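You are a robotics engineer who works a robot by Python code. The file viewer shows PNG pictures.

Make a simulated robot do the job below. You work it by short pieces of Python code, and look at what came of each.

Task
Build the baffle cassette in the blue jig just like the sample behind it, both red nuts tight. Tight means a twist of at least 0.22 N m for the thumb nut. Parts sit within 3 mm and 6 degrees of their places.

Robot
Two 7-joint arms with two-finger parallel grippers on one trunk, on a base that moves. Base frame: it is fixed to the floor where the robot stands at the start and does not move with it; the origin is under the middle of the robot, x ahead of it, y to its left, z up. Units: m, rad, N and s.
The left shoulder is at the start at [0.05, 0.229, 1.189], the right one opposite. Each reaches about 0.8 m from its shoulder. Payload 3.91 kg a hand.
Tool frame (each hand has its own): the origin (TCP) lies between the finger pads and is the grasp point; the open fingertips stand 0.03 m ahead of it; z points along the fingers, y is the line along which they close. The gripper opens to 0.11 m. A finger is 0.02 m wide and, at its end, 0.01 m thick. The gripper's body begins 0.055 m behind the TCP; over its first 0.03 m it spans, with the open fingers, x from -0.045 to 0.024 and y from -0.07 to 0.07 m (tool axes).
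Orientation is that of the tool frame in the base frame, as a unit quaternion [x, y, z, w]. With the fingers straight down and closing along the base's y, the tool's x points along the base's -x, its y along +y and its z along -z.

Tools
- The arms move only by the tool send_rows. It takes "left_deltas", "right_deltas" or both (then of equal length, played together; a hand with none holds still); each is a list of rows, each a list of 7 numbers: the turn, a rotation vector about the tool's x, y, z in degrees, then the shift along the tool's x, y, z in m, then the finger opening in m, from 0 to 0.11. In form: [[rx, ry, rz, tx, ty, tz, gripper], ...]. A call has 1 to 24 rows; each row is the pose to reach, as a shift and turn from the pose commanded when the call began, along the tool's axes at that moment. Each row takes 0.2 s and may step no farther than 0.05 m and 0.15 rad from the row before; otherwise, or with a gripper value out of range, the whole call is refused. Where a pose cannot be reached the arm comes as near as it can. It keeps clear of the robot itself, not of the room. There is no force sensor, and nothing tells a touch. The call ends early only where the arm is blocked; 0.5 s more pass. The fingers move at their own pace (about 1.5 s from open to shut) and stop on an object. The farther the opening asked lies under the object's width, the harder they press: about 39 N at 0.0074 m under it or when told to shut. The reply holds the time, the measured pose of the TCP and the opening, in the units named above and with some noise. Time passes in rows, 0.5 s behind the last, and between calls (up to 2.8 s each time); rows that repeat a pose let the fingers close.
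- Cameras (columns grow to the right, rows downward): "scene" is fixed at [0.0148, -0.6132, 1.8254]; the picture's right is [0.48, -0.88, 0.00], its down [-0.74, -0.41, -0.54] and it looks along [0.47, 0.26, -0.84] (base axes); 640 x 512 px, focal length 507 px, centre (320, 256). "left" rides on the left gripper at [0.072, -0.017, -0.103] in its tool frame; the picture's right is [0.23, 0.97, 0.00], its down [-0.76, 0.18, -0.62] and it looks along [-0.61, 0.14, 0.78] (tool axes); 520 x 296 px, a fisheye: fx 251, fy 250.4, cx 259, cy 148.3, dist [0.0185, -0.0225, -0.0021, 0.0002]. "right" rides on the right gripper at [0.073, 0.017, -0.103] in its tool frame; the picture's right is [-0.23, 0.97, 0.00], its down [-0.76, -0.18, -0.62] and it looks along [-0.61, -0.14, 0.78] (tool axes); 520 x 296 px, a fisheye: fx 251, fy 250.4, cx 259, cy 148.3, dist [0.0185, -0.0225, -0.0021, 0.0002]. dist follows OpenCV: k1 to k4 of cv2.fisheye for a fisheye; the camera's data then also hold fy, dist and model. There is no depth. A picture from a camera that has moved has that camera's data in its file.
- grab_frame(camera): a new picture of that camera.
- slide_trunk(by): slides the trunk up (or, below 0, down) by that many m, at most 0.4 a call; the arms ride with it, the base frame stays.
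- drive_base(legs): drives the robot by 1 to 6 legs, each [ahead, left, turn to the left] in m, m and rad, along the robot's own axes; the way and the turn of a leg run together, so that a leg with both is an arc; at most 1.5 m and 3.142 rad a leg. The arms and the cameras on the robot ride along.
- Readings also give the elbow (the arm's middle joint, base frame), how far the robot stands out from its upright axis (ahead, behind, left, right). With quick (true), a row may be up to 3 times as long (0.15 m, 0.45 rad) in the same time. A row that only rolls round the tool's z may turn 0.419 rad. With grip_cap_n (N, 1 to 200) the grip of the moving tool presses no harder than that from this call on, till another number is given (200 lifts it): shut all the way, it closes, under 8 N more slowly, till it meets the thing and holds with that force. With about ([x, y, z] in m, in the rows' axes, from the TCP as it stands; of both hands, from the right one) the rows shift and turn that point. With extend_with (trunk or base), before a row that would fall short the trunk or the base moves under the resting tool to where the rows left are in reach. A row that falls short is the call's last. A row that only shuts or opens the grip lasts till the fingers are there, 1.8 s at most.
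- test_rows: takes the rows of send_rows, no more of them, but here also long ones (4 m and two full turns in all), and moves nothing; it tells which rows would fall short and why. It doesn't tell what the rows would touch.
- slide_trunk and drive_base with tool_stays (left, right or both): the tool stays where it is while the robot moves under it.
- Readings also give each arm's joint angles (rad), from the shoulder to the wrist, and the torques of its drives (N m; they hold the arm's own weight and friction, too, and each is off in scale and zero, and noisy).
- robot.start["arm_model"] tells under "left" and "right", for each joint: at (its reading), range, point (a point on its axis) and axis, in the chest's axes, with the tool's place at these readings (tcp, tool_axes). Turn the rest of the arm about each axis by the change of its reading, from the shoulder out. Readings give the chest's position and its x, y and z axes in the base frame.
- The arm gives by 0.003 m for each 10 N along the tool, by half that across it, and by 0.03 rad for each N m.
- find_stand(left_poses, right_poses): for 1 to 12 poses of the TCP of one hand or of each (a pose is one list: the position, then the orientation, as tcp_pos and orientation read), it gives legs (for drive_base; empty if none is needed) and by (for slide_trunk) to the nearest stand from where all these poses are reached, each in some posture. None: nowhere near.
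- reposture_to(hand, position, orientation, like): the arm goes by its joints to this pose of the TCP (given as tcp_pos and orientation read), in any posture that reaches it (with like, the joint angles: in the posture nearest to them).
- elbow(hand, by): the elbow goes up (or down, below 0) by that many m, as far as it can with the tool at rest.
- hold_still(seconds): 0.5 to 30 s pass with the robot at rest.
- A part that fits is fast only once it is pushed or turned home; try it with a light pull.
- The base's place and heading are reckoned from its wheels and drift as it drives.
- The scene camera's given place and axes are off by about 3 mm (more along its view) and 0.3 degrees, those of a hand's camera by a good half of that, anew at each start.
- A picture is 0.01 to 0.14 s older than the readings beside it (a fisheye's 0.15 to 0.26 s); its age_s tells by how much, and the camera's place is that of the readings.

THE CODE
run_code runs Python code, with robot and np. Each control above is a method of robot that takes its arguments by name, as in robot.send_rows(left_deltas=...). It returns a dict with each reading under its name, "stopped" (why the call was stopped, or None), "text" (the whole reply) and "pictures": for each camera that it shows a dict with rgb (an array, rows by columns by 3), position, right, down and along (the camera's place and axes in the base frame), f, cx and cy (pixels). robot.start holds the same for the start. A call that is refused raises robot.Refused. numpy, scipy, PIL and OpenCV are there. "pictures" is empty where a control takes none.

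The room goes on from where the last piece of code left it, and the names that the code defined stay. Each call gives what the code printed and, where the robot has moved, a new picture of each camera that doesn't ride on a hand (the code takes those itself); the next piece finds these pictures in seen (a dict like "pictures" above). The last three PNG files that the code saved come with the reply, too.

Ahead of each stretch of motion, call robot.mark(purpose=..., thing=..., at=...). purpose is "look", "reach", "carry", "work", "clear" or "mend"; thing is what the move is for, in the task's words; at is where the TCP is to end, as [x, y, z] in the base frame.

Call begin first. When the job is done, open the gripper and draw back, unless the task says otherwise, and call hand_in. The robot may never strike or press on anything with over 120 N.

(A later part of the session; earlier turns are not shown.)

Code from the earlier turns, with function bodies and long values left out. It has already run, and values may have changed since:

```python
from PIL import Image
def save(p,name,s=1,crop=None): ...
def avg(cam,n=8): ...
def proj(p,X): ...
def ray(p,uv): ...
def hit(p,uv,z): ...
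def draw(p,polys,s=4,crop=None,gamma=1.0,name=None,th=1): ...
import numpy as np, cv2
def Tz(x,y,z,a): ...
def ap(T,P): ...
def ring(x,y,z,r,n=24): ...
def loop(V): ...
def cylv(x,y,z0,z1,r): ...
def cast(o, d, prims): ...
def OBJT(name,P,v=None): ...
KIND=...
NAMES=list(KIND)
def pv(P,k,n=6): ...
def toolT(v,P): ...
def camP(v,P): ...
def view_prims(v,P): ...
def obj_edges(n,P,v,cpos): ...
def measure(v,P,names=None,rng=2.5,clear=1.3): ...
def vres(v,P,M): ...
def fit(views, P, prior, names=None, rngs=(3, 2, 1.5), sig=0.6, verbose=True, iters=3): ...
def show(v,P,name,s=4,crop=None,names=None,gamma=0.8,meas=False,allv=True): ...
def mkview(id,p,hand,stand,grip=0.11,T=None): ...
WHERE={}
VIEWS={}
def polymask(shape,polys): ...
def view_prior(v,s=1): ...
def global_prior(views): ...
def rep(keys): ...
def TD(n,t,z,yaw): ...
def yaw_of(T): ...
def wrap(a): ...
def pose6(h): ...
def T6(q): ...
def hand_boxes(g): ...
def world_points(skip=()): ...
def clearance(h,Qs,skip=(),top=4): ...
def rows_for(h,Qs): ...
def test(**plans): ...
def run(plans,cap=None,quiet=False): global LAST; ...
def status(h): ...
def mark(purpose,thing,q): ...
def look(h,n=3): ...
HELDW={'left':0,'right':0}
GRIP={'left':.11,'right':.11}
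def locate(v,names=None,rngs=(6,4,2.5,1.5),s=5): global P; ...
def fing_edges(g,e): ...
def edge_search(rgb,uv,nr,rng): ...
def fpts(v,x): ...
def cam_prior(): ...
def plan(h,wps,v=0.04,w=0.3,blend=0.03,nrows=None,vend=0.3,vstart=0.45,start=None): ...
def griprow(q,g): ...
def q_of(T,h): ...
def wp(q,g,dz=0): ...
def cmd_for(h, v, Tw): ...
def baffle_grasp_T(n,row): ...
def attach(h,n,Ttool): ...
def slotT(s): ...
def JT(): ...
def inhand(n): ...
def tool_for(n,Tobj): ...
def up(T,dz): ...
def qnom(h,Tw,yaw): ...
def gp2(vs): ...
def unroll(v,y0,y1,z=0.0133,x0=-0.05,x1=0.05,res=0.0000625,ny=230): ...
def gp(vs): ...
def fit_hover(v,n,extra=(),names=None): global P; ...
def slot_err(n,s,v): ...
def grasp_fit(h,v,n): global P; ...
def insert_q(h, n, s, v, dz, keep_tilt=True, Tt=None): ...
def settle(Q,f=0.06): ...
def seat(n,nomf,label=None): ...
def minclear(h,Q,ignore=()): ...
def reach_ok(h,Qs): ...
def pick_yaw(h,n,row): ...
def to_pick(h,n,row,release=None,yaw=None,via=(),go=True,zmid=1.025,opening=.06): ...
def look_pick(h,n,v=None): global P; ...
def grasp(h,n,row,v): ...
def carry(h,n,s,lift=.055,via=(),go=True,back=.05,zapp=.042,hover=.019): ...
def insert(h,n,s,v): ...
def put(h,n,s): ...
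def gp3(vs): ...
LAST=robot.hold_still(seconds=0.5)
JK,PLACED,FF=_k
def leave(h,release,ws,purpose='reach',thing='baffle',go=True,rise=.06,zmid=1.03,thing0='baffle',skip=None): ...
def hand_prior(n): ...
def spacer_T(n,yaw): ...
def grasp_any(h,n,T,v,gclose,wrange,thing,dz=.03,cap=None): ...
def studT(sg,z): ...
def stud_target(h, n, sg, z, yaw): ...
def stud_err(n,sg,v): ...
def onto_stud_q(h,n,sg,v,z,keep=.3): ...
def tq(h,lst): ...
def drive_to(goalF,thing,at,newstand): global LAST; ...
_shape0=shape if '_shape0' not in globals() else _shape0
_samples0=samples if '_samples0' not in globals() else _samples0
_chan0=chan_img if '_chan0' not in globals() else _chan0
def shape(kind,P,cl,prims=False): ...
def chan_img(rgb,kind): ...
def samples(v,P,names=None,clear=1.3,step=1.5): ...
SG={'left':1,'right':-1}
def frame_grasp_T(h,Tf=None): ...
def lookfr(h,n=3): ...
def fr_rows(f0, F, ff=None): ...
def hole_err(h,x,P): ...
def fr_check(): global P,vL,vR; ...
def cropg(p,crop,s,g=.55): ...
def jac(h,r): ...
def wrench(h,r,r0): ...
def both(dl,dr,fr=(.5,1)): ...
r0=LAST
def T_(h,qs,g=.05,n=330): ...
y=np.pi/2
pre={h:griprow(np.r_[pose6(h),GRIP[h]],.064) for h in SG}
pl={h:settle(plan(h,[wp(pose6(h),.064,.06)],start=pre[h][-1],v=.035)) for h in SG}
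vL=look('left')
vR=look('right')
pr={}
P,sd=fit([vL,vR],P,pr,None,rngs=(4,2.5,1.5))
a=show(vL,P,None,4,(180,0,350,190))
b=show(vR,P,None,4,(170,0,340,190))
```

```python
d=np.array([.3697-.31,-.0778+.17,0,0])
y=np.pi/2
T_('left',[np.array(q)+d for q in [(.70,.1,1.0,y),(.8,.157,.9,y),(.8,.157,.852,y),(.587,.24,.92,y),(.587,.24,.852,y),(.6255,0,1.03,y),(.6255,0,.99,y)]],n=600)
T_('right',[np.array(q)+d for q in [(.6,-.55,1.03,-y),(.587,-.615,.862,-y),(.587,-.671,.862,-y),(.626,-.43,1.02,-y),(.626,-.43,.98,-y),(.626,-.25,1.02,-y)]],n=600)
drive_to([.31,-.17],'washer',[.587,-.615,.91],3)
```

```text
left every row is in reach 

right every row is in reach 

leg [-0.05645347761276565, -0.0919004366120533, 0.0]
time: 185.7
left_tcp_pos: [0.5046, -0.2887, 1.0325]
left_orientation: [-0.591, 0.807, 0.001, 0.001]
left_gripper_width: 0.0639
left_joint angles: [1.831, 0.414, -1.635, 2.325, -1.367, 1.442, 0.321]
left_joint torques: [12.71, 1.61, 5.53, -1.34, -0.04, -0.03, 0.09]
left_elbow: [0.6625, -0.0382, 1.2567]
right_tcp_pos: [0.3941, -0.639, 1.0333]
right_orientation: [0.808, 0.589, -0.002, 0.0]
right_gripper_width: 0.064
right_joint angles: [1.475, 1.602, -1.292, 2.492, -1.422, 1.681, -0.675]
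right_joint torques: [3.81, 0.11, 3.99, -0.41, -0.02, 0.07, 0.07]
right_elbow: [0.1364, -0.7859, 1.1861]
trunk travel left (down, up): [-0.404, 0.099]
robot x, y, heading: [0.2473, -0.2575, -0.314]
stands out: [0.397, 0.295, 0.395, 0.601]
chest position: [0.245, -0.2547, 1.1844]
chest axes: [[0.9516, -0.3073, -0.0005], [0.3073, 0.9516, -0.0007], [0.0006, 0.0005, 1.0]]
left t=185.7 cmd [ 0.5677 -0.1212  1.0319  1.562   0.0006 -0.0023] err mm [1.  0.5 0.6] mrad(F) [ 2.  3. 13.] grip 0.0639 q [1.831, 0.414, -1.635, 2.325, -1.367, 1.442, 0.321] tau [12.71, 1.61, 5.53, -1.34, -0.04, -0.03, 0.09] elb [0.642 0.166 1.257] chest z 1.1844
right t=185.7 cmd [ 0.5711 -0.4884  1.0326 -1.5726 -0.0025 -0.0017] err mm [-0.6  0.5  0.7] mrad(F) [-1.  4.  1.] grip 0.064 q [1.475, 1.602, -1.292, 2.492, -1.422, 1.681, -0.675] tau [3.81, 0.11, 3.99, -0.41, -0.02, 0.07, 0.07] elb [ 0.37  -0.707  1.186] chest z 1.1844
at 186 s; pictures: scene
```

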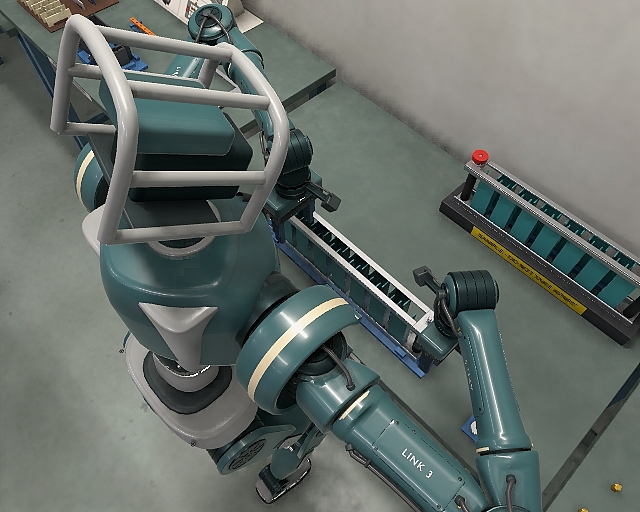

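```python
vL=look('left');vR=look('right')
pr={}
for x in(vL,vR):pr.update(view_prior(x,1.5))
pr.update({'od3_0':(P['od3_0'],.006),'od3_1':(P['od3_1'],.006),'od3_2':(P['od3_2'],.005)})
P,sd=fit([vL,vR],P,pr,None,rngs=(8,5,2.5,1.5));print(np.round(pv(P,'od3_',3)*1e3,2),np.round(pv(P,'od2_',3)*1e3,2))
for x in(vL,vR):print(np.round(pv(P,x['id']+'_')*1e3,1),np.round((toolT(x,P)[:3,3]-x['cmd'][:3,3])*1e3,1))
show(vL,P,'a.png',2);show(vR,P,'b.png',2);show(vR,P,'c.png',10,(235,90,325,170))
```

```text
v91 630 med|r| 0.19; v92 171 med|r| 0.13; 
[-1.99 -2.6   1.31] [-0.69 -1.6   0.34]
[ 1.4  0.5 -0.1 -0.7 -0.9 -0.3] [-1.3 -3.9  0.3]
[ 1.4  0.5 -0.3 -0.5  0.3  0.9] [-1.3  0.5  1.3]
at 186 s; pictures: a.png, b.png, c.png
```

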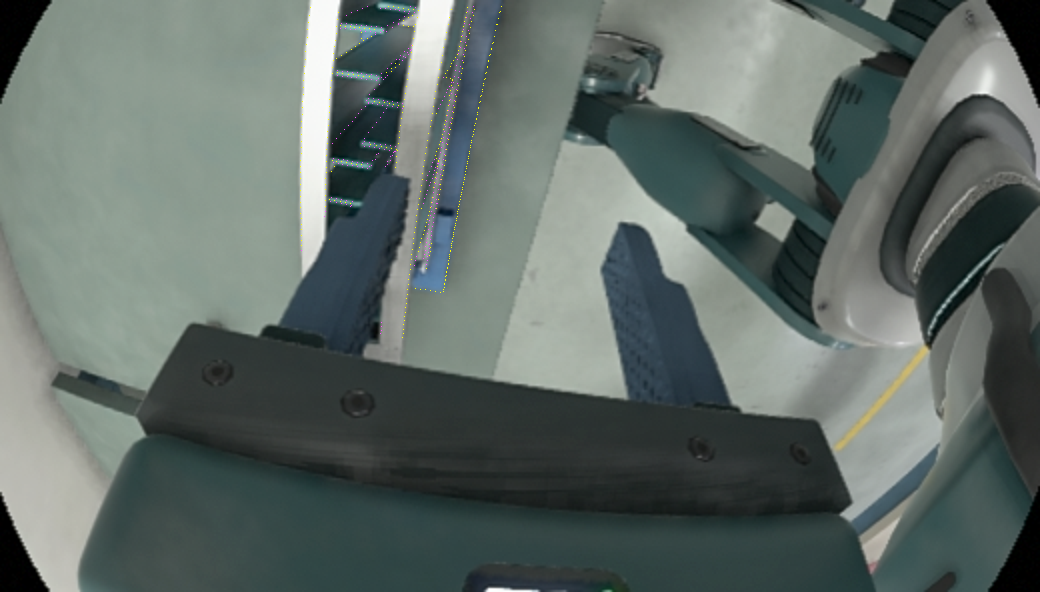

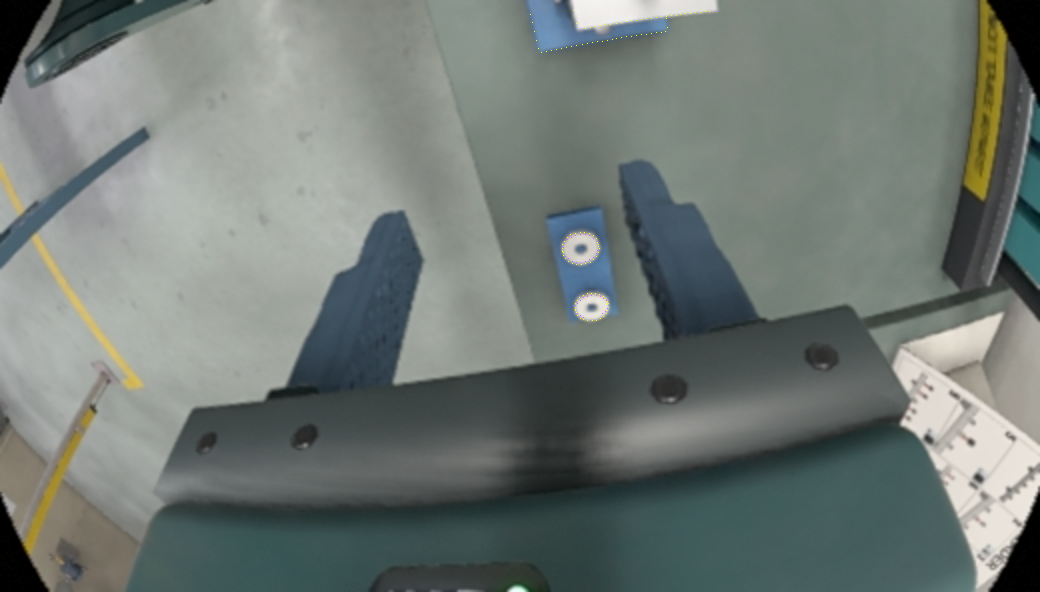

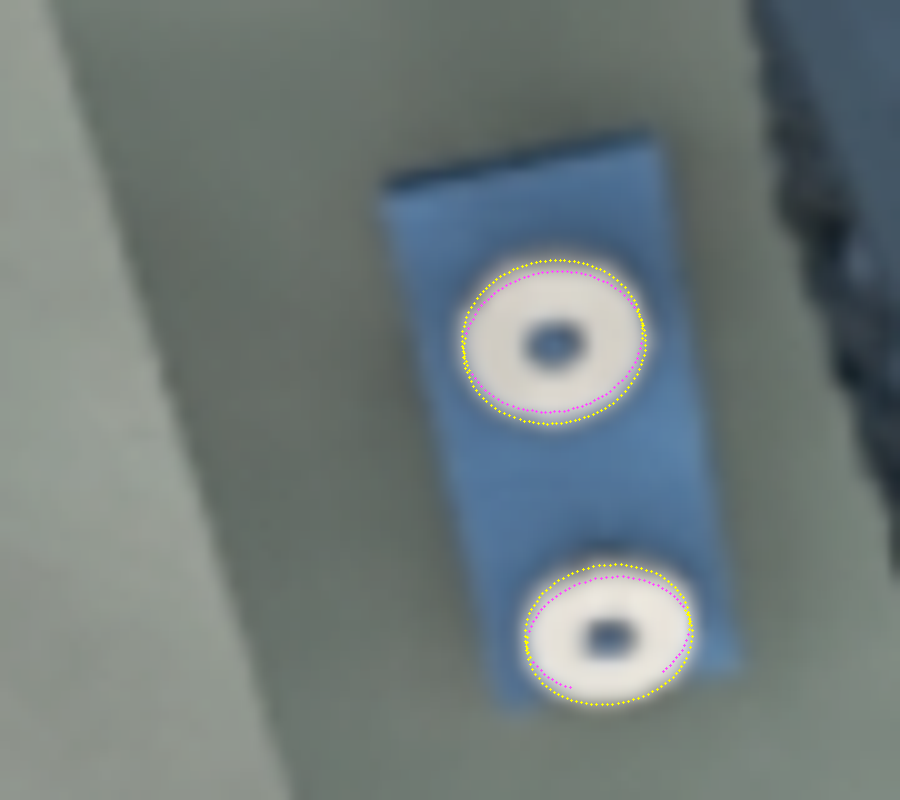

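```python
L=[]
for k,x in VIEWS.items():
    if not x['hand']: continue
    c=camP(x,P)
    for n in('n1','n2'):
        X=np.array([P[n+'x'],P[n+'y'],P['zt']+.01]);d=X-c['position'];s=samples(x,P,[n]).get(n)
        if s is not None and s['good'].sum()>20: L.append((k,n,round(float(np.linalg.norm(d)),3),int(np.degrees(np.arccos(-d[2]/np.linalg.norm(d)))),int(s['good'].sum())))
print(sorted(L,key=lambda a:a[2]))
def nutcrop(k,n,r=26,s=6,PP=None,g=.7):
    x=VIEWS[k];c=camP(x,P);uv=proj(c,ap(OBJT(n,P,x),[0,0,.01])).astype(int);cr=(uv[0]-r,uv[1]-r,uv[0]+r,uv[1]+r)
    return show(x,PP,None,s,cr,names=[n],gamma=g) if PP else draw(c,[],s,cr,g)
S=sorted(L,key=lambda a:a[2])[:8]+sorted(L,key=lambda a:-a[3])[:4]
ims=[nutcrop(a[0],a[1]) for a in S];print(S)
Image.fromarray(np.concatenate([np.concatenate(ims[i:i+4],1) for i in(0,4,8)],0)).save('a.png')
```

```text
[('v77', 'n2', 0.175, 44, 111), ('v75', 'n2', 0.213, 35, 91), ('v35', 'n2', 0.231, 20, 95), ('v31', 'n2', 0.253, 30, 49), ('v27', 'n2', 0.27, 35, 71), ('v34', 'n2', 0.285, 16, 110), ('v30', 'n2', 0.299, 24, 30), ('v49', 'n2', 0.307, 44, 64), ('v3', 'n2', 0.333, 28, 43), ('v26', 'n2', 0.333, 28, 42), ('v74', 'n1', 0.342, 46, 65), ('v66', 'n2', 0.344, 50, 51), ('v48', 'n2', 0.347, 39, 62), ('v77', 'n1', 0.373, 70, 56), ('v29', 'n1', 0.375, 51, 32), ('v54', 'n2', 0.375, 35, 37), ('v65', 'n2', 0.378, 44, 24), ('v28', 'n1', 0.388, 48, 37), ('v75', 'n1', 0.392, 63, 52), ('v43', 'n1', 0.4, 54, 36), ('v70', 'n2', 0.403, 48, 36), ('v9', 'n2', 0.409, 49, 51), ('v42', 'n1', 0.412, 52, 49), ('v79', 'n2', 0.416, 48, 33), ('v89', 'n2', 0.434, 45, 49), ('v73', 'n1', 0.444, 34, 55), ('v72', 'n1', 0.461, 33, 51), ('v58', 'n1', 0.486, 61, 47), ('v57', 'n1', 0.495, 59, 44), ('v56', 'n1', 0.5, 58, 43), ('v63', 'n1', 0.515, 63, 44), ('v61',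 'n1', 0.526, 61, 44), ('v62', 'n1', 0.526, 61, 44), ('L0', 'n1', 0.56, 41, 41), ('v47', 'n1', 0.565, 65, 44), ('v46', 'n1', 0.572, 63, 42), ('L1', 'n1', 0.591, 44, 33), ('v7', 'n1', 0.591, 65, 25), ('v6', 'n1', 0.595, 64, 24), ('v20', 'n1', 0.614, 67, 22), ('v19', 'n1', 0.621, 66, 28), ('v51', 'n1', 0.788, 62, 24), ('v50', 'n1', 0.794, 61, 27)]
[('v77', 'n2', 0.175, 44, 111), ('v75', 'n2', 0.213, 35, 91), ('v35', 'n2', 0.231, 20, 95), ('v31', 'n2', 0.253, 30, 49), ('v27', 'n2', 0.27, 35, 71), ('v34', 'n2', 0.285, 16, 110), ('v30', 'n2', 0.299, 24, 30), ('v49', 'n2', 0.307, 44, 64), ('v77', 'n1', 0.373, 70, 56), ('v20', 'n1', 0.614, 67, 22), ('v19', 'n1', 0.621, 66, 28), ('v7', 'n1', 0.591, 65, 25)]
at 186 s; pictures: a.png
```

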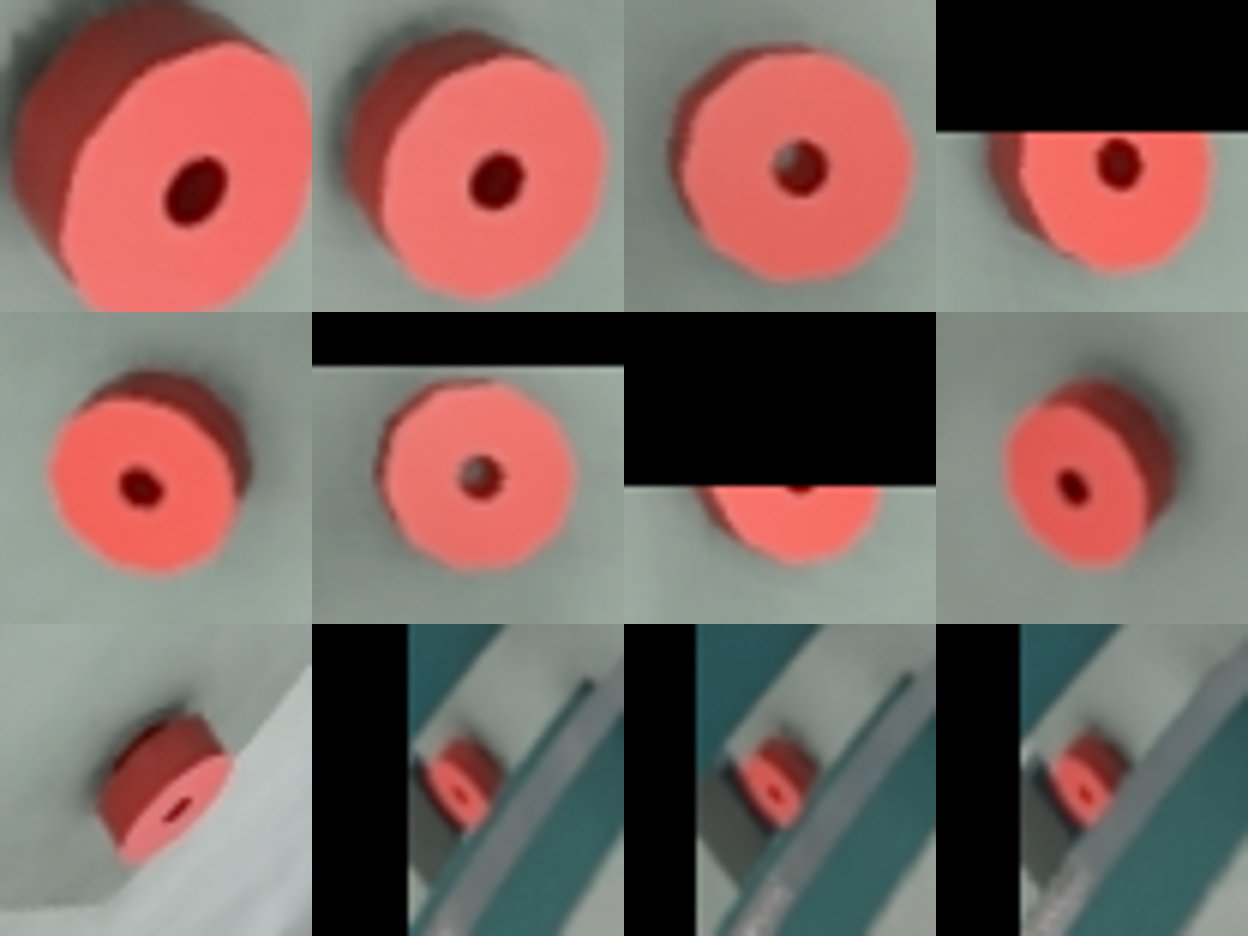

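```python
P.update(nR=.0168,nH=.018,nH0=.004,nhR=.004,whR=.0046)
def shape(kind,P,cl,prims=False):
    if not prims:
        if kind=='frame':
            w,l,h,a,b=P['fW']/2,P['fL']/2,P['fH'],P['fw']/2,P['fl']/2
            o=loop(np.array([[-w,-l,h],[w,-l,h],[w,l,h],[-w,l,h]]));i=loop(np.array([[-a,b,h],[a,b,h],[a,-b,h],[-a,-b,h]]))
            return np.concatenate([o,i]+[loop(ring(0,s*P['fhY'],h,P['fhR'],16)[::-1]) for s in(1,-1)])
        if kind=='nut': return np.r_[loop(ring(0,0,P['nH'],P['nR'],12)),loop(ring(0,0,P['nH'],P['nhR'],16)[::-1])]
        if kind=='washer': return np.r_[loop(ring(0,0,P['wH'],P['wR'],32)),loop(ring(0,0,P['wH'],P['whR'],16)[::-1])]
    elif kind=='nut': return [np.r_[ring(0,0,P['nH0'],P['nR'],12),ring(0,0,P['nH'],P['nR'],12)],cylv(0,0,0,P['nH0'],P['nR0'])]
    return _shape0(kind,P,cl,prims)
def chan_img(rgb,kind):
    if kind=='frame': return rgb[...,0].astype(float)
    if kind=='nut': return rgb[...,0]-.3*(rgb[...,1]+rgb[...,2])
    return _chan0(rgb,kind)
def samples(v,P,names=None,clear=1.3,step=1.5):
    out=_samples0(v,P,names,clear,step);pr=None
    for n in out:
        if KIND[n] not in('frame','nut','washer'): continue
        s=out[n];c=camP(v,P);o=c['position'];T=OBJT(n,P,v);Ee=obj_edges(n,P,v,o);d=(Ee[:,1]-Ee[:,0])[s['ei']]
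        X=Ee[s['ei'],0]+s['fr'][:,None]*d;ow=np.cross(d,T[:3,2]);ow/=np.linalg.norm(ow,axis=1,keepdims=True)
        sg=np.sign(((proj(c,X+ow*5e-4)-s['uv'])*s['nr']).sum(1));s['nr']=s['nr']*sg[:,None]
        pr=pr or view_prims(v,P);dist=np.linalg.norm(X-o,axis=1);good=np.ones(len(X),bool);k=NAMES.index(n)
        for u in(-2.5,2.5) if n=='fr' else (-1.2,1.2):
            t,a,_=cast(o,ray(c,s['uv']+u*s['nr']),pr);good&=~((a!=k)&(a>=0)&(t<dist+.002))
        if n=='fr':
            L=np.linalg.norm(d,axis=1);good&=(s['ei']>=8)|((s['fr']*L>.002)&((1-s['fr'])*L>.002))
        s['good']=good
    return out
vs=[VIEWS[k] for k in('v77','v75','v35','v27','v34','v49','v74','v29','v66','v73','v92','v90')]
best=[]
for a0 in np.arange(4)*np.pi/24:
    P['n2a']=a0;r=np.concatenate([vres(x,P,measure(x,P,['n2'],2.5)) for x in vs[:3]]);best.append(round(float(np.std(r)),2))
print(best)
pr={}
for x in vs: pr.update({x['id']+'_%d'%i:(0,(0.0012 if i<3 else 0.002)) for i in range(6)})
pr.update({'nR':(.0168,.001),'nH':(.018,.002),'nhR':(.004,.001),'n2a':(np.argmin(best)*np.pi/24,.2),'n1a':(0,.2),'wR':(.013,.001),'whR':(.0046,.001)})
for k in('n1','n2','w1','w2'): pr.update({k+'x':(P[k+'x'],.002),k+'y':(P[k+'y'],.002)})
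P['n2a']=pr['n2a'][0]
P2,sd=fit(vs,P,pr,None,rngs=(3,2,1.5,1.3))
for k in pr:
    if k[0]!='v': print(k,round(P2[k],5),'+-',round(sd[k],5),end='; ')
ims=[nutcrop(k,n,30,7,P2) for k,n in(('v77','n2'),('v75','n2'),('v35','n2'),('v77','n1'),('v74','n1'),('v92','w1'))]
Image.fromarray(np.concatenate([np.concatenate(ims[i:i+3],1) for i in(0,3)],0)).save('a.png')
```

```text
[0.6, 0.59, 0.59, 0.6]
v77 367 med|r| 0.17; v75 407 med|r| 0.12; v35 1062 med|r| 0.20; v27 679 med|r| 0.13; v34 1141 med|r| 0.18; v49 476 med|r| 0.14; v74 1111 med|r| 0.13; v29 1725 med|r| 0.15; v66 671 med|r| 0.13; v73 1205 med|r| 0.13; v92 197 med|r| 0.10; v90 393 med|r| 0.15; 
nR 0.01739 +- 3e-05; nH 0.01719 +- 9e-05; nhR 0.00403 +- 6e-05; n2a 0.13874 +- 0.01277; n1a 0.01055 +- 0.03829; wR 0.01356 +- 0.00014; whR 0.00395 +- 0.00019; n1x 0.58731 +- 0.00016; n1y 0.24089 +- 0.00018; n2x 0.80037 +- 6e-05; n2y 0.15685 +- 7e-05; w1x 0.58711 +- 0.00036; w1y -0.61397 +- 0.00051; w2x 0.58738 +- 0.0004; w2y -0.6695 +- 0.00066;
at 186 s; pictures: a.png
```

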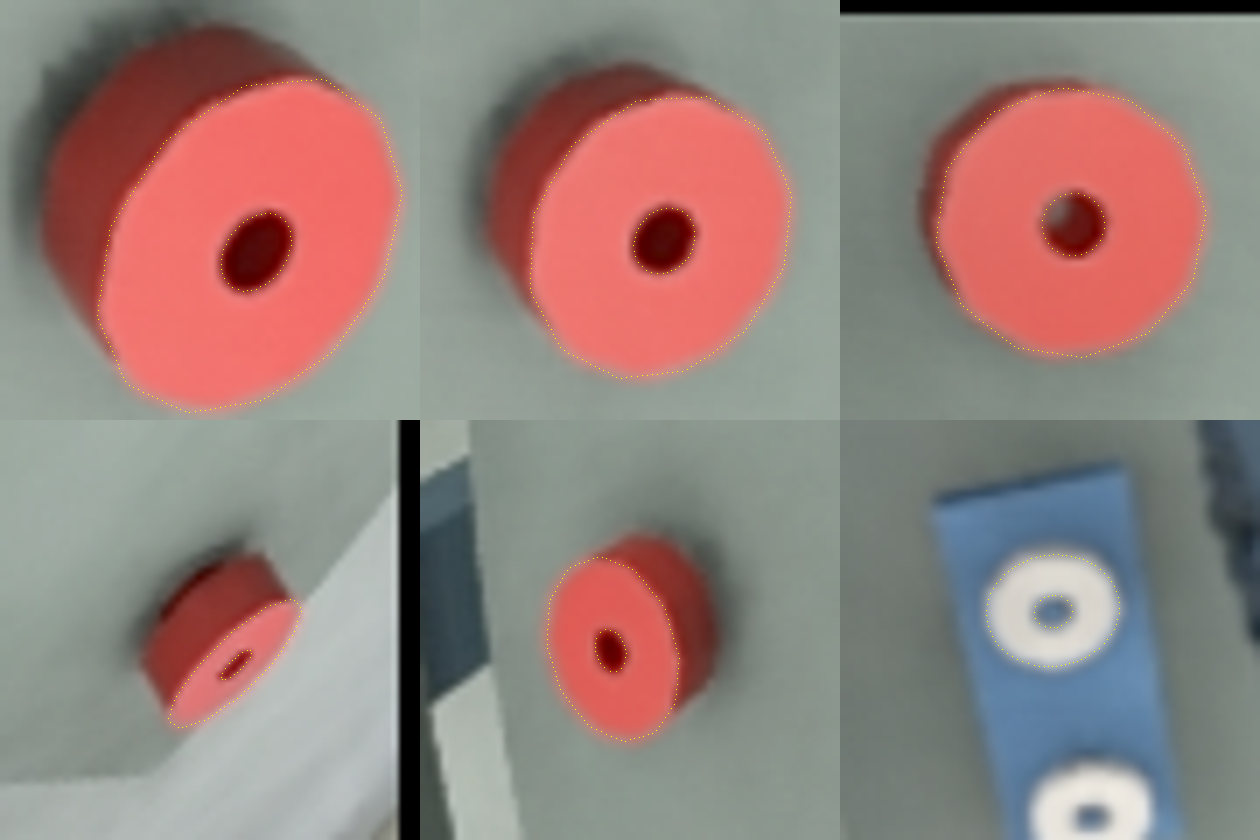

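```python
P=P2;P['wR']=.0131;P['whR']=.0044
def washer_T(n,yaw): return TD(P[n+'x'],P[n+'y'],P['zt']+P['wZ']-.0025+.03,yaw)
def nut_yaw(n,y): a=P[n+'a']+np.pi/12; return a+np.round((y-a)/(np.pi/6))*np.pi/6
def nut_T(n,yaw): return TD(P[n+'x'],P[n+'y'],P['zt']+.0025+.03,yaw)
yn=nut_yaw('n2',3.05)
qR=qnom('right',up(washer_T('w1',-np.pi/2),.035),-np.pi/2);qL=qnom('left',up(nut_T('n2',yn),.042),yn)
QL=settle(plan('left',[(.70,.035,1.025,2.3,.056),(qL[0],qL[1],.94,yn-.03,.056),wp(qL,.056)],blend=.035,vend=.2))
QR=settle(plan('right',[(.58,-.57,.99,qR[3],.046),(qR[0],qR[1],.94,qR[3],.046),wp(qR,.046)],blend=.03,v=.03,vend=.2))
for h,Q in(('left',QL),('right',QR)): print(len(Q),minclear(h,Q));reach_ok(h,Q)
mark('reach','washer',qR);run({'left':QL,'right':QR})
vL=look('left');vR=look('right')
save(vR['p'],'a.png',3,(130,0,390,220));save(vL['p'],'b.png',2)
```

```text
Traceback (most recent call last):
  File "code119", line 9, in <module>
    for h,Q in(('left',QL),('right',QR)): print(len(Q),minclear(h,Q));reach_ok(h,Q)
                                                       ~~~~~~~~^^^^^
ValueError: all input arrays must have the same shape
at 186 s; pictures: none, as the robot has not moved
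```

```python
_shape1=shape
def shape(kind,P,cl,prims=False):
    if prims and kind=='nut':
        r12=lambda z:np.repeat(ring(0,0,z,P['nR'],12),2,0)
        return [np.r_[r12(P['nH0']),r12(P['nH'])],cylv(0,0,0,P['nH0'],P['nR0'])]
    return _shape1(kind,P,cl,prims)
for h,Q in(('left',QL),('right',QR)): print(len(Q),minclear(h,Q));reach_ok(h,Q)
mark('reach','washer',qR);run({'left':QL,'right':QR})
vL=look('left');vR=look('right')
save(vR['p'],'a.png',3,(130,0,390,220));save(vL['p'],'b.png',2)
```

```text
14 [('finger', 'studs', 22.4, 4), ('finger', 'n2', 28.9, 13), ('finger', 'fr', 36.7, 5)]
10 [('finger', 'w1', 30.8, 9), ('finger', 'w2', 49.1, 9), ('finger', 'studs', 56.2, 0)]
left t=188.6 cmd [0.8026 0.1584 0.8936 3.0172 0.     0.    ] err mm [-1.9  0.8 -0.5] mrad(F) [1. 6. 8.] grip 0.0561 q [1.567, 0.963, -1.88, 1.56, -1.567, 1.265, 0.482] tau [16.07, 0.7, 6.4, -0.53, -0.13, -0.04, 0.14] elb [0.555 0.301 1.174] chest z 1.1825
right t=188.6 cmd [ 0.5883 -0.6121  0.8971 -1.5721  0.      0.    ] err mm [ 0.4 -0.1  0.8] mrad(F) [-3.  2.  1.] grip 0.0455 q [1.211, 1.759, -1.595, 2.149, -1.73, 1.22, -1.155] tau [3.04, 2.53, 4.83, 0.64, 0.02, -0.03, 0.04] elb [ 0.321 -0.706  1.194] chest z 1.1825
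at 189 s; pictures: scene, a.png, b.png
```

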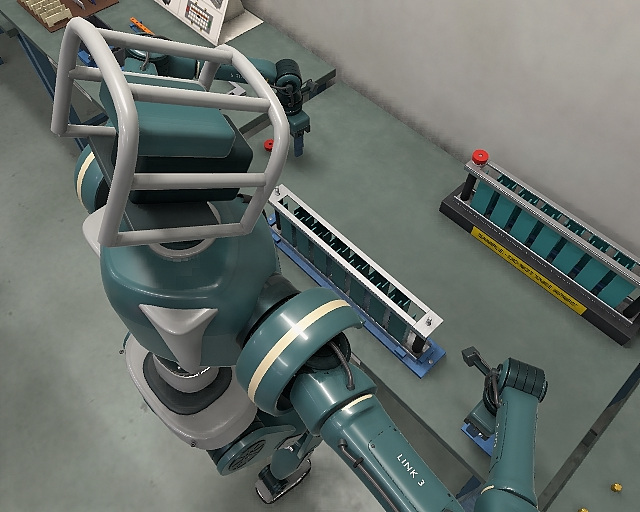

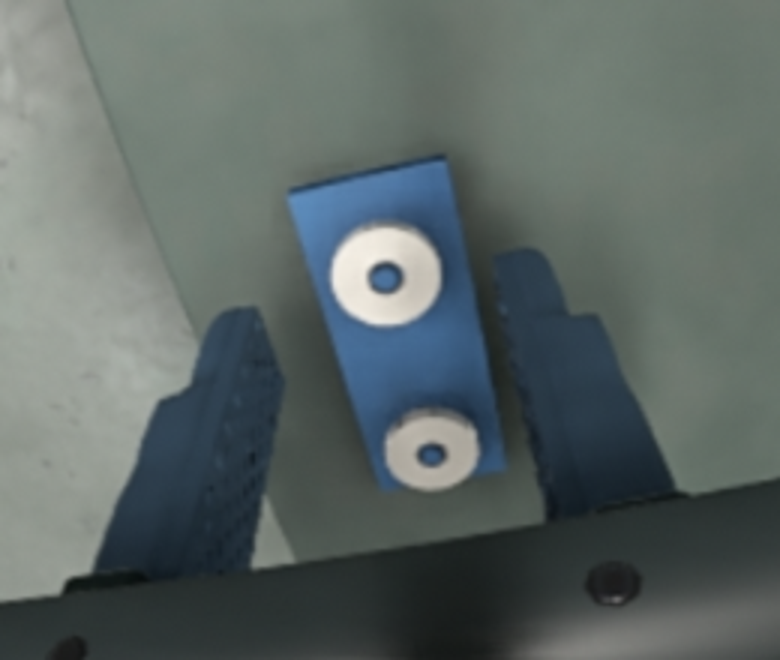

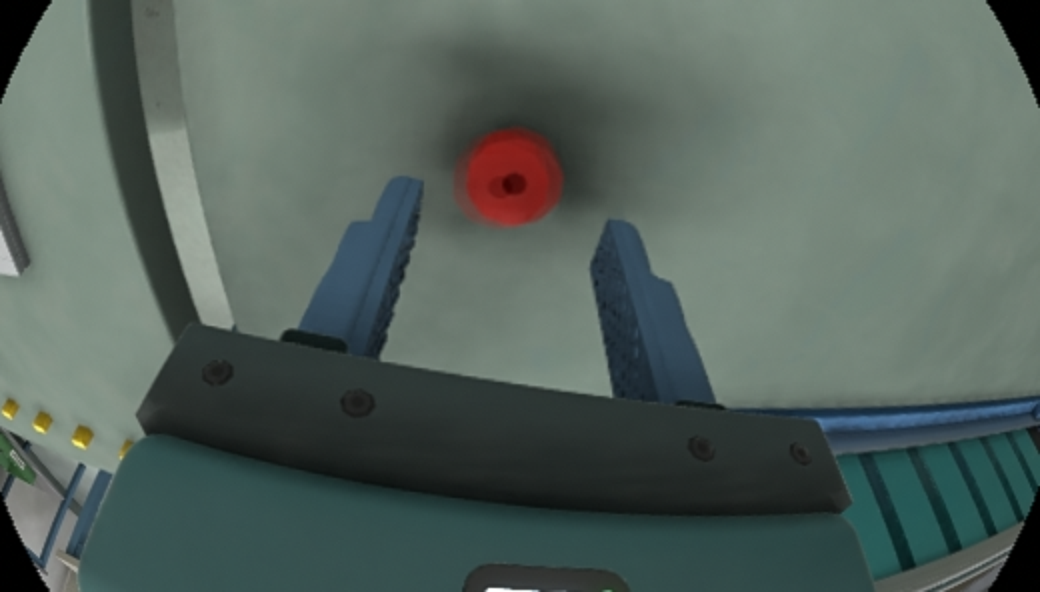

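```python
fs=[robot.grab_frame(camera='left') for _ in range(4)]
print([(f.get('time'),f['pictures']['left'].get('age_s')) for f in fs])
Image.fromarray(np.concatenate([np.concatenate([f['pictures']['left']['rgb'] for f in fs[i:i+2]],1) for i in(0,2)],0)).save('a.png')
s0=seen['scene'];s1=robot.grab_frame(camera='scene')['pictures']['scene'];print(s0.get('age_s'),s1.get('age_s'))
Image.fromarray(np.concatenate([draw(s,[],6,(230,60,340,200),.7) for s in(s0,s1)],1)).save('b.png')
```

```text
[(None, 0.237), (None, 0.237), (None, 0.237), (None, 0.237)]
0.038 0.038
at 189 s; pictures: a.png, b.png
```

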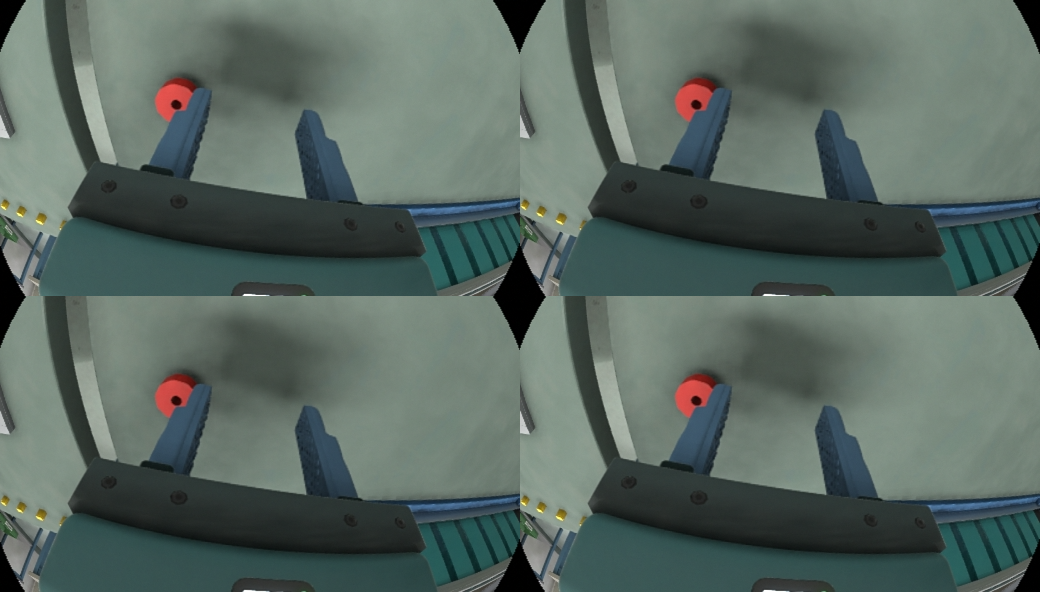

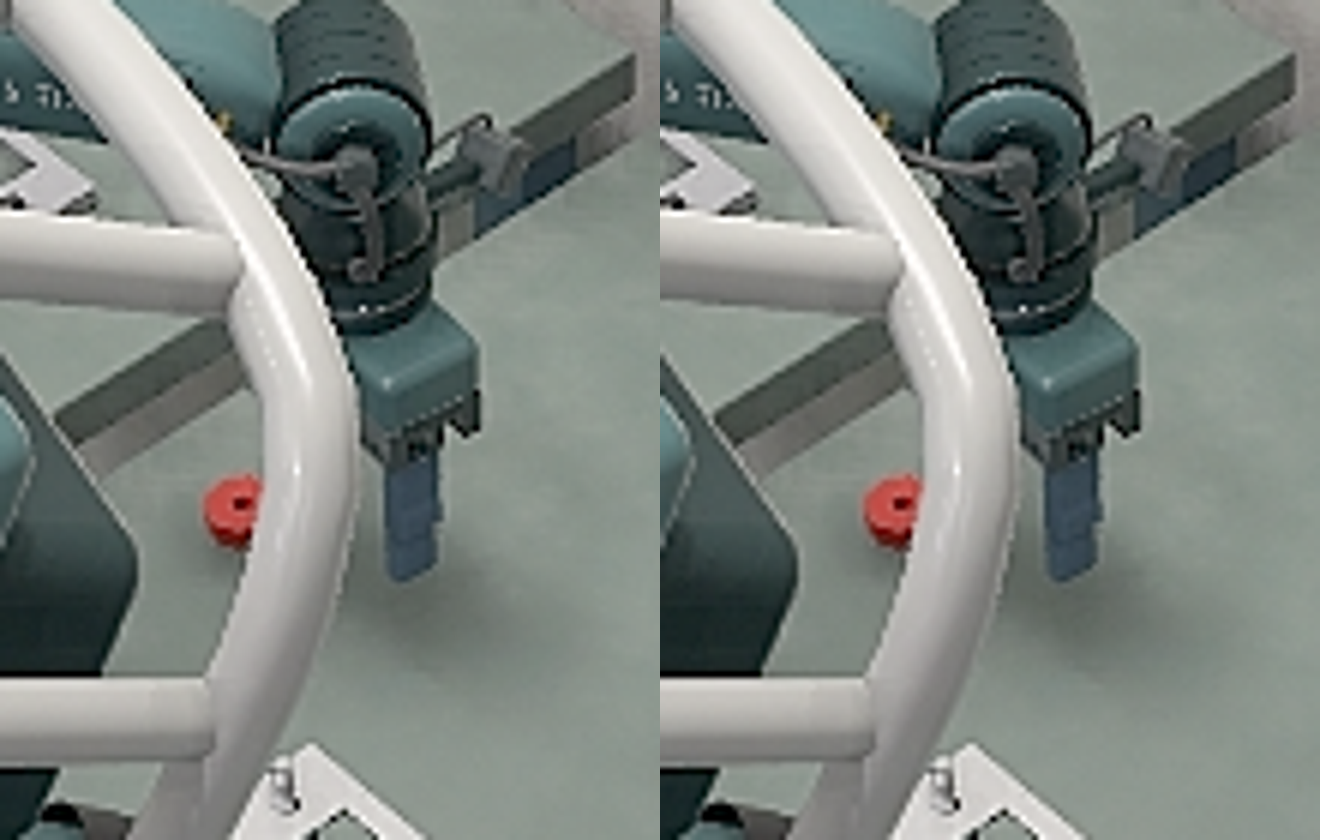

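```python
VIEWS[vL['id']]['skip']=('n2',)
for x in VIEWS.values(): x['skip']=tuple(set(x.get('skip',()))|{'n2'})
vL=look('left',4);vR=look('right',4);c=camP(vL,P)
X=hit(c,[176.5,104.5],P['zt']+P['nH']);print('old',P['n2x'],P['n2y'],'new',X)
ps=avg('scene',8);vS=mkview('S10',ps,None,0);print('scene',hit(camP(vS,P),[230+242/6,60+502/6],P['zt']+P['nH']))
P['n2x'],P['n2y']=X[:2]
best=[]
for a0 in np.arange(6)*np.pi/36:
    pr=view_prior(vL,1.5);pr.update({'n2x':(X[0],.003),'n2y':(X[1],.003),'n2a':(a0,.1)});Pa=dict(P);Pa['n2a']=a0
    Pa,sd=fit([vL],Pa,pr,None,rngs=(4,2,1.3),verbose=False);r=vres(vL,Pa,measure(vL,Pa,['n2'],1.5));best.append((float(np.std(r)),Pa));print(round(np.std(r),3),len(r),np.round([Pa['n2'+k] for k in 'xya'],4),np.round(pv(Pa,vL['id']+'_')*1e3,1))
P=min(best,key=lambda a:a[0])[1]
show(vL,P,'a.png',2);show(vS,P,'b.png',4,(240,120,540,480))
pr=view_prior(vR,1.5);pr.update({k:(P[k],.001) for k in('w1x','w1y','w2x','w2y')});pr.update({'wR':(.0131,.0005),'whR':(.0044,.0005),'wZ':(P['wZ'],.001)})
P2,sd=fit([vR,VIEWS['v92'],VIEWS['v90']],P,pr,None,rngs=(4,2,1.3));print({k:round(P2[k],4) for k in pr})
show(vR,P2,'c.png',9,(215,55,315,175))
```

```text
old 0.8003716207431235 0.15684609738634137 new [0.7847 0.2153 0.8363]
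scene [0.7826 0.2257 0.8363]
0.221 55 [ 0.7846  0.2154 -0.0164] [ 0.3 -0.   0.1  0.7  0.1 -0.5]
0.243 54 [0.7847 0.2154 0.0517] [ 0.2 -0.   0.1  0.6  0.1 -0.5]
0.268 54 [0.7847 0.2154 0.1594] [ 0.2 -0.   0.1  0.6  0.1 -0.5]
0.261 54 [0.7847 0.2154 0.2713] [ 0.2 -0.   0.1  0.6  0.2 -0.5]
0.252 55 [0.7847 0.2154 0.3727] [ 0.2 -0.   0.1  0.7  0.2 -0.5]
0.225 55 [0.7847 0.2155 0.4469] [ 0.3 -0.   0.1  0.7  0.1 -0.5]
v96 129 med|r| 0.47; v92 197 med|r| 0.14; v90 393 med|r| 0.15; 
{'v96_0': 0.0037, 'v96_1': 0.0005, 'v96_2': 0.0004, 'v96_3': -0.0003, 'v96_4': 0.0009, 'v96_5': 0.0002, 'w1x': 0.587, 'w1y': -0.6149, 'w2x': 0.5875, 'w2y': -0.6694, 'wR': 0.0136, 'whR': 0.0039, 'wZ': 0.0149}
at 189 s; pictures: a.png, b.png, c.png
```

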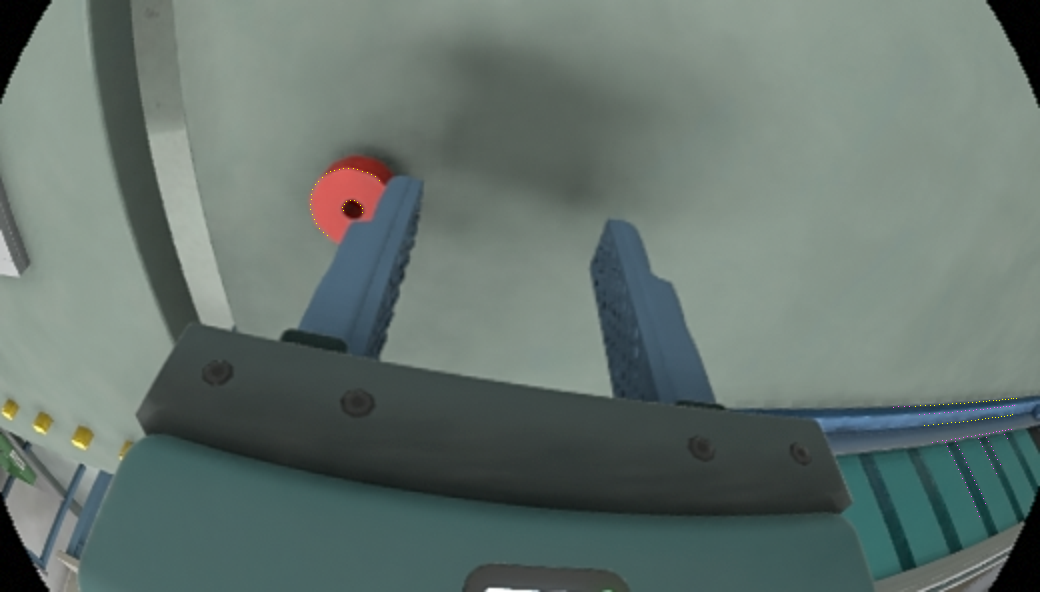

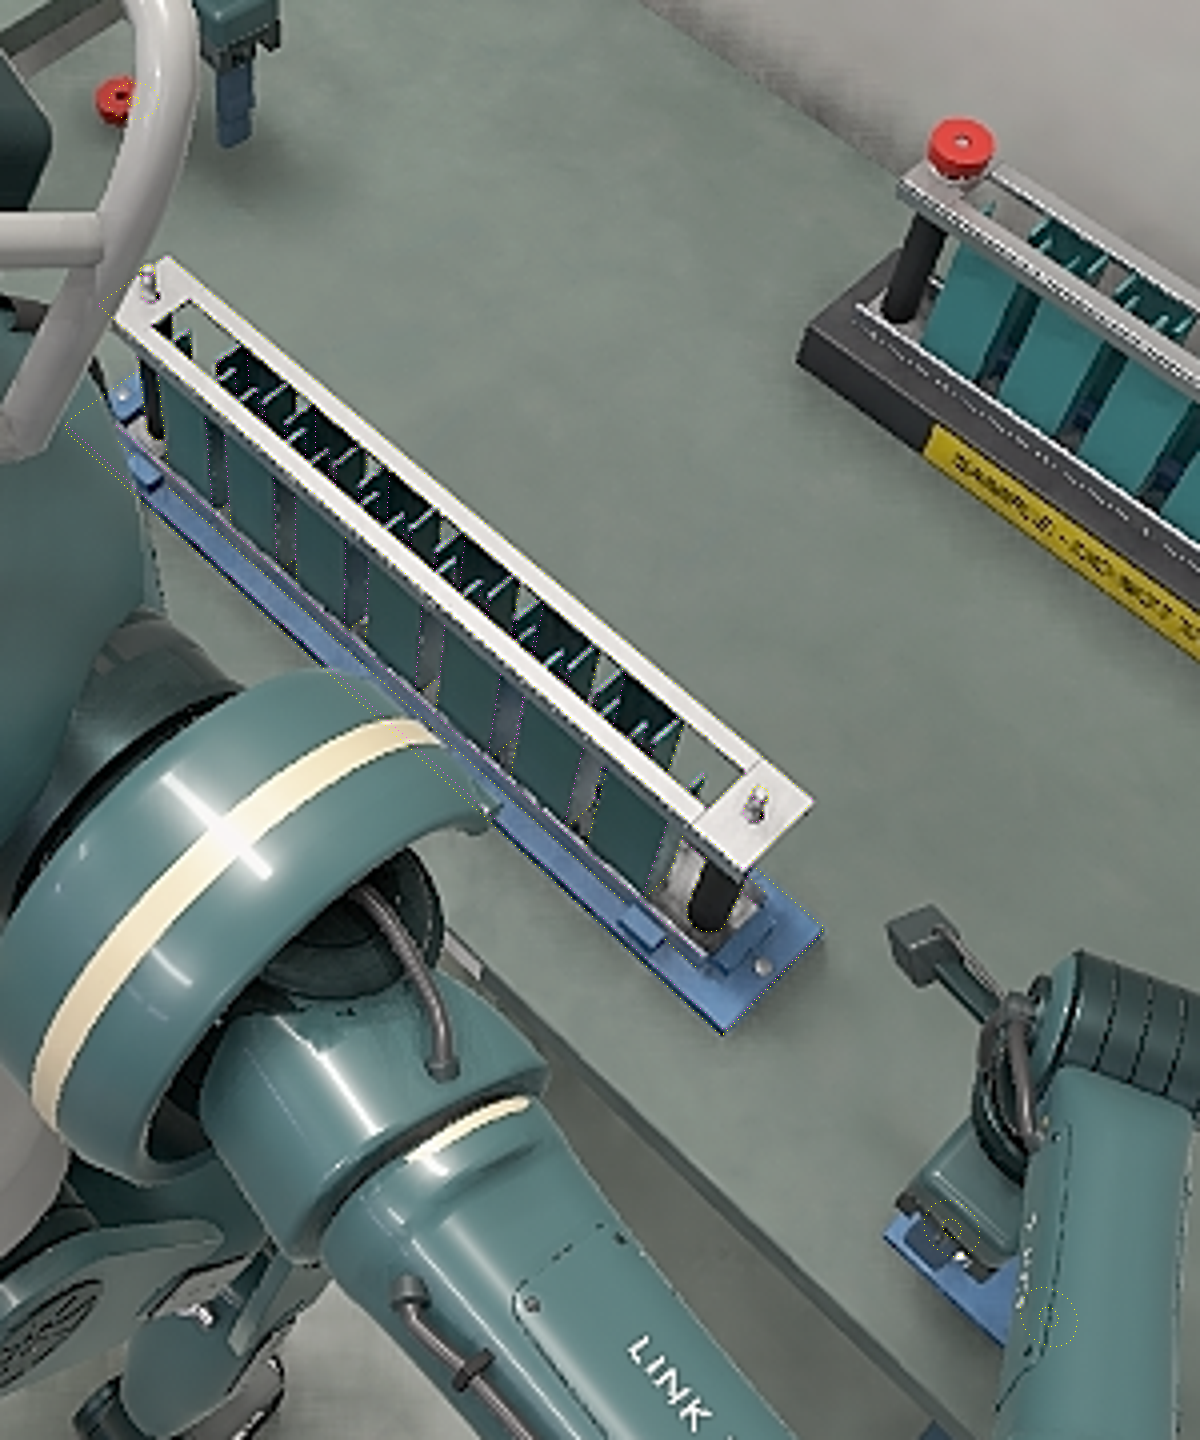

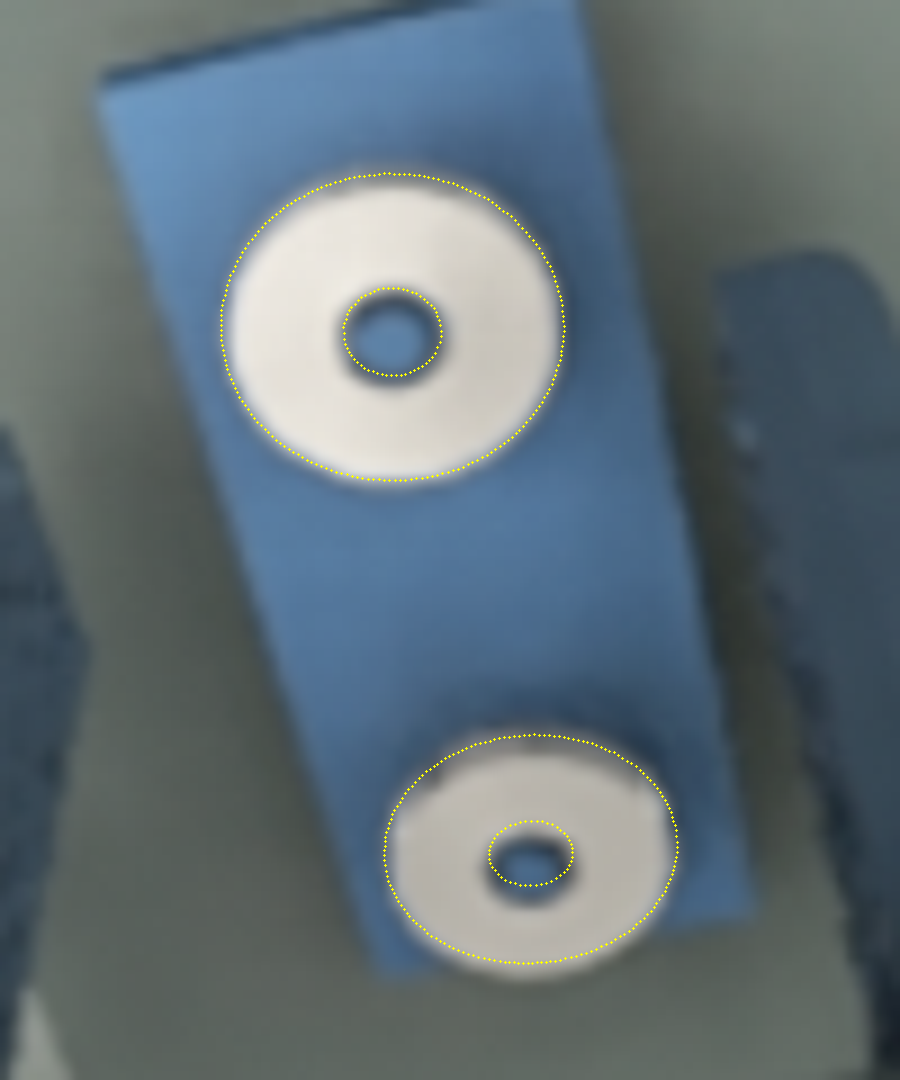

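```python
_samples1=samples
def samples(v,P,names=None,clear=1.3,step=1.5):
    out=_samples1(v,P,names,clear,step)
    for n in out:
        if KIND[n]=='washer':
            s=out[n];o=camP(v,P)['position'];T=OBJT(n,P,v);Ee=obj_edges(n,P,v,o);X=Ee[s['ei'],0]+s['fr'][:,None]*(Ee[:,1]-Ee[:,0])[s['ei']]
            ow=X-ap(T,[0,0,P['wH']]);ow/=np.linalg.norm(ow,axis=1,keepdims=True);dd=o-X;dd/=np.linalg.norm(dd,axis=1,keepdims=True)
            s['good']&=(s['ei']>=32)|((ow*dd).sum(1)<.05)
    return out
wv=[k for k,x in VIEWS.items() if x['hand']=='right' and sum(int(s['good'].sum()) for s in samples(x,P,['w1','w2']).values())>25];print(wv)
vs=[VIEWS[k] for k in wv];pr={}
for x in vs: pr.update(view_prior(x,1.5))
pr.update({k:(P[k],.003) for k in('w1x','w1y','w2x','w2y')});pr.update({'wR':(.0131,.0005),'whR':(.0044,.0005),'wZ':(P['wZ'],.003),'bias_rightwasher':(.15,.2)})
P2,sd=fit(vs,P,pr,None,rngs=(4,2,1.5,1.3));print({k:(round(P2[k],4),round(sd[k],4)) for k in pr if k[0]!='v' or k.startswith(vR['id'])})
show(vR,P2,'c.png',9,(215,55,315,175))
```

```text
['R0', 'R1', 'v11', 'v12', 'v15', 'v16', 'v19', 'v23', 'v24', 'v25', 'v44', 'v50', 'v51', 'v52', 'v92', 'v94', 'v96']
R0 709 med|r| 0.33; R1 1306 med|r| 0.20; v11 1850 med|r| 0.15; v12 1700 med|r| 0.14; v15 1714 med|r| 0.15; v16 1666 med|r| 0.13; v19 1778 med|r| 0.17; v23 1605 med|r| 0.18; v24 1579 med|r| 0.20; v25 955 med|r| 0.11; v44 1001 med|r| 0.11; v50 1207 med|r| 0.13; v51 1243 med|r| 0.13; v52 1110 med|r| 0.12; v92 169 med|r| 0.08; v94 114 med|r| 0.10; v96 114 med|r| 0.10; 
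{'R0_0': (0.0002, np.float64(0.0005)), 'R0_1': (0.0006, np.float64(0.0005)), 'R0_2': (0.0005, np.float64(0.0005)), 'R0_3': (-0.0002, np.float64(0.0011)), 'R0_4': (0.0007, np.float64(0.0016)), 'R0_5': (0.0002, np.float64(0.0008)), 'R1_0': (0.0004, np.float64(0.0003)), 'R1_1': (0.0022, np.float64(0.0002)), 'R1_2': (-0.0003, np.float64(0.0003)), 'R1_3': (0.0018, np.float64(0.0007)), 'R1_4': (0.0003, np.float64(0.0011)), 'R1_5': (0.0005, np.float64(0.0004)), 'v96_0': (0.0038, np.float64(0.0003)), 'v96_1': (0.0003, np.float64(0.0002)), 'v96_2': (0.001, np.float64(0.0005)), 'v96_3': (-0.0001, np.float64(0.0022)), 'v96_4': (0.0004, np.float64(0.0021)), 'v96_5': (0.0, np.float64(0.0018)), 'w1x': (0.5866, np.float64(0.0001)), 'w1y': (-0.6152, np.float64(0.0002)), 'w2x': (0.5869, np.float64(0.0001)), 'w2y': (-0.6709, np.float64(0.0003)), 'wR': (0.0129, np.float64(0.0001)), 'whR': (0.0044, np.float64(0.0001)), 'wZ': (0.0147, np.float64(0.0002)), 'bias_rightwasher': (0.163, np.float64(0.053))}
at 189 s; pictures: c.png
```

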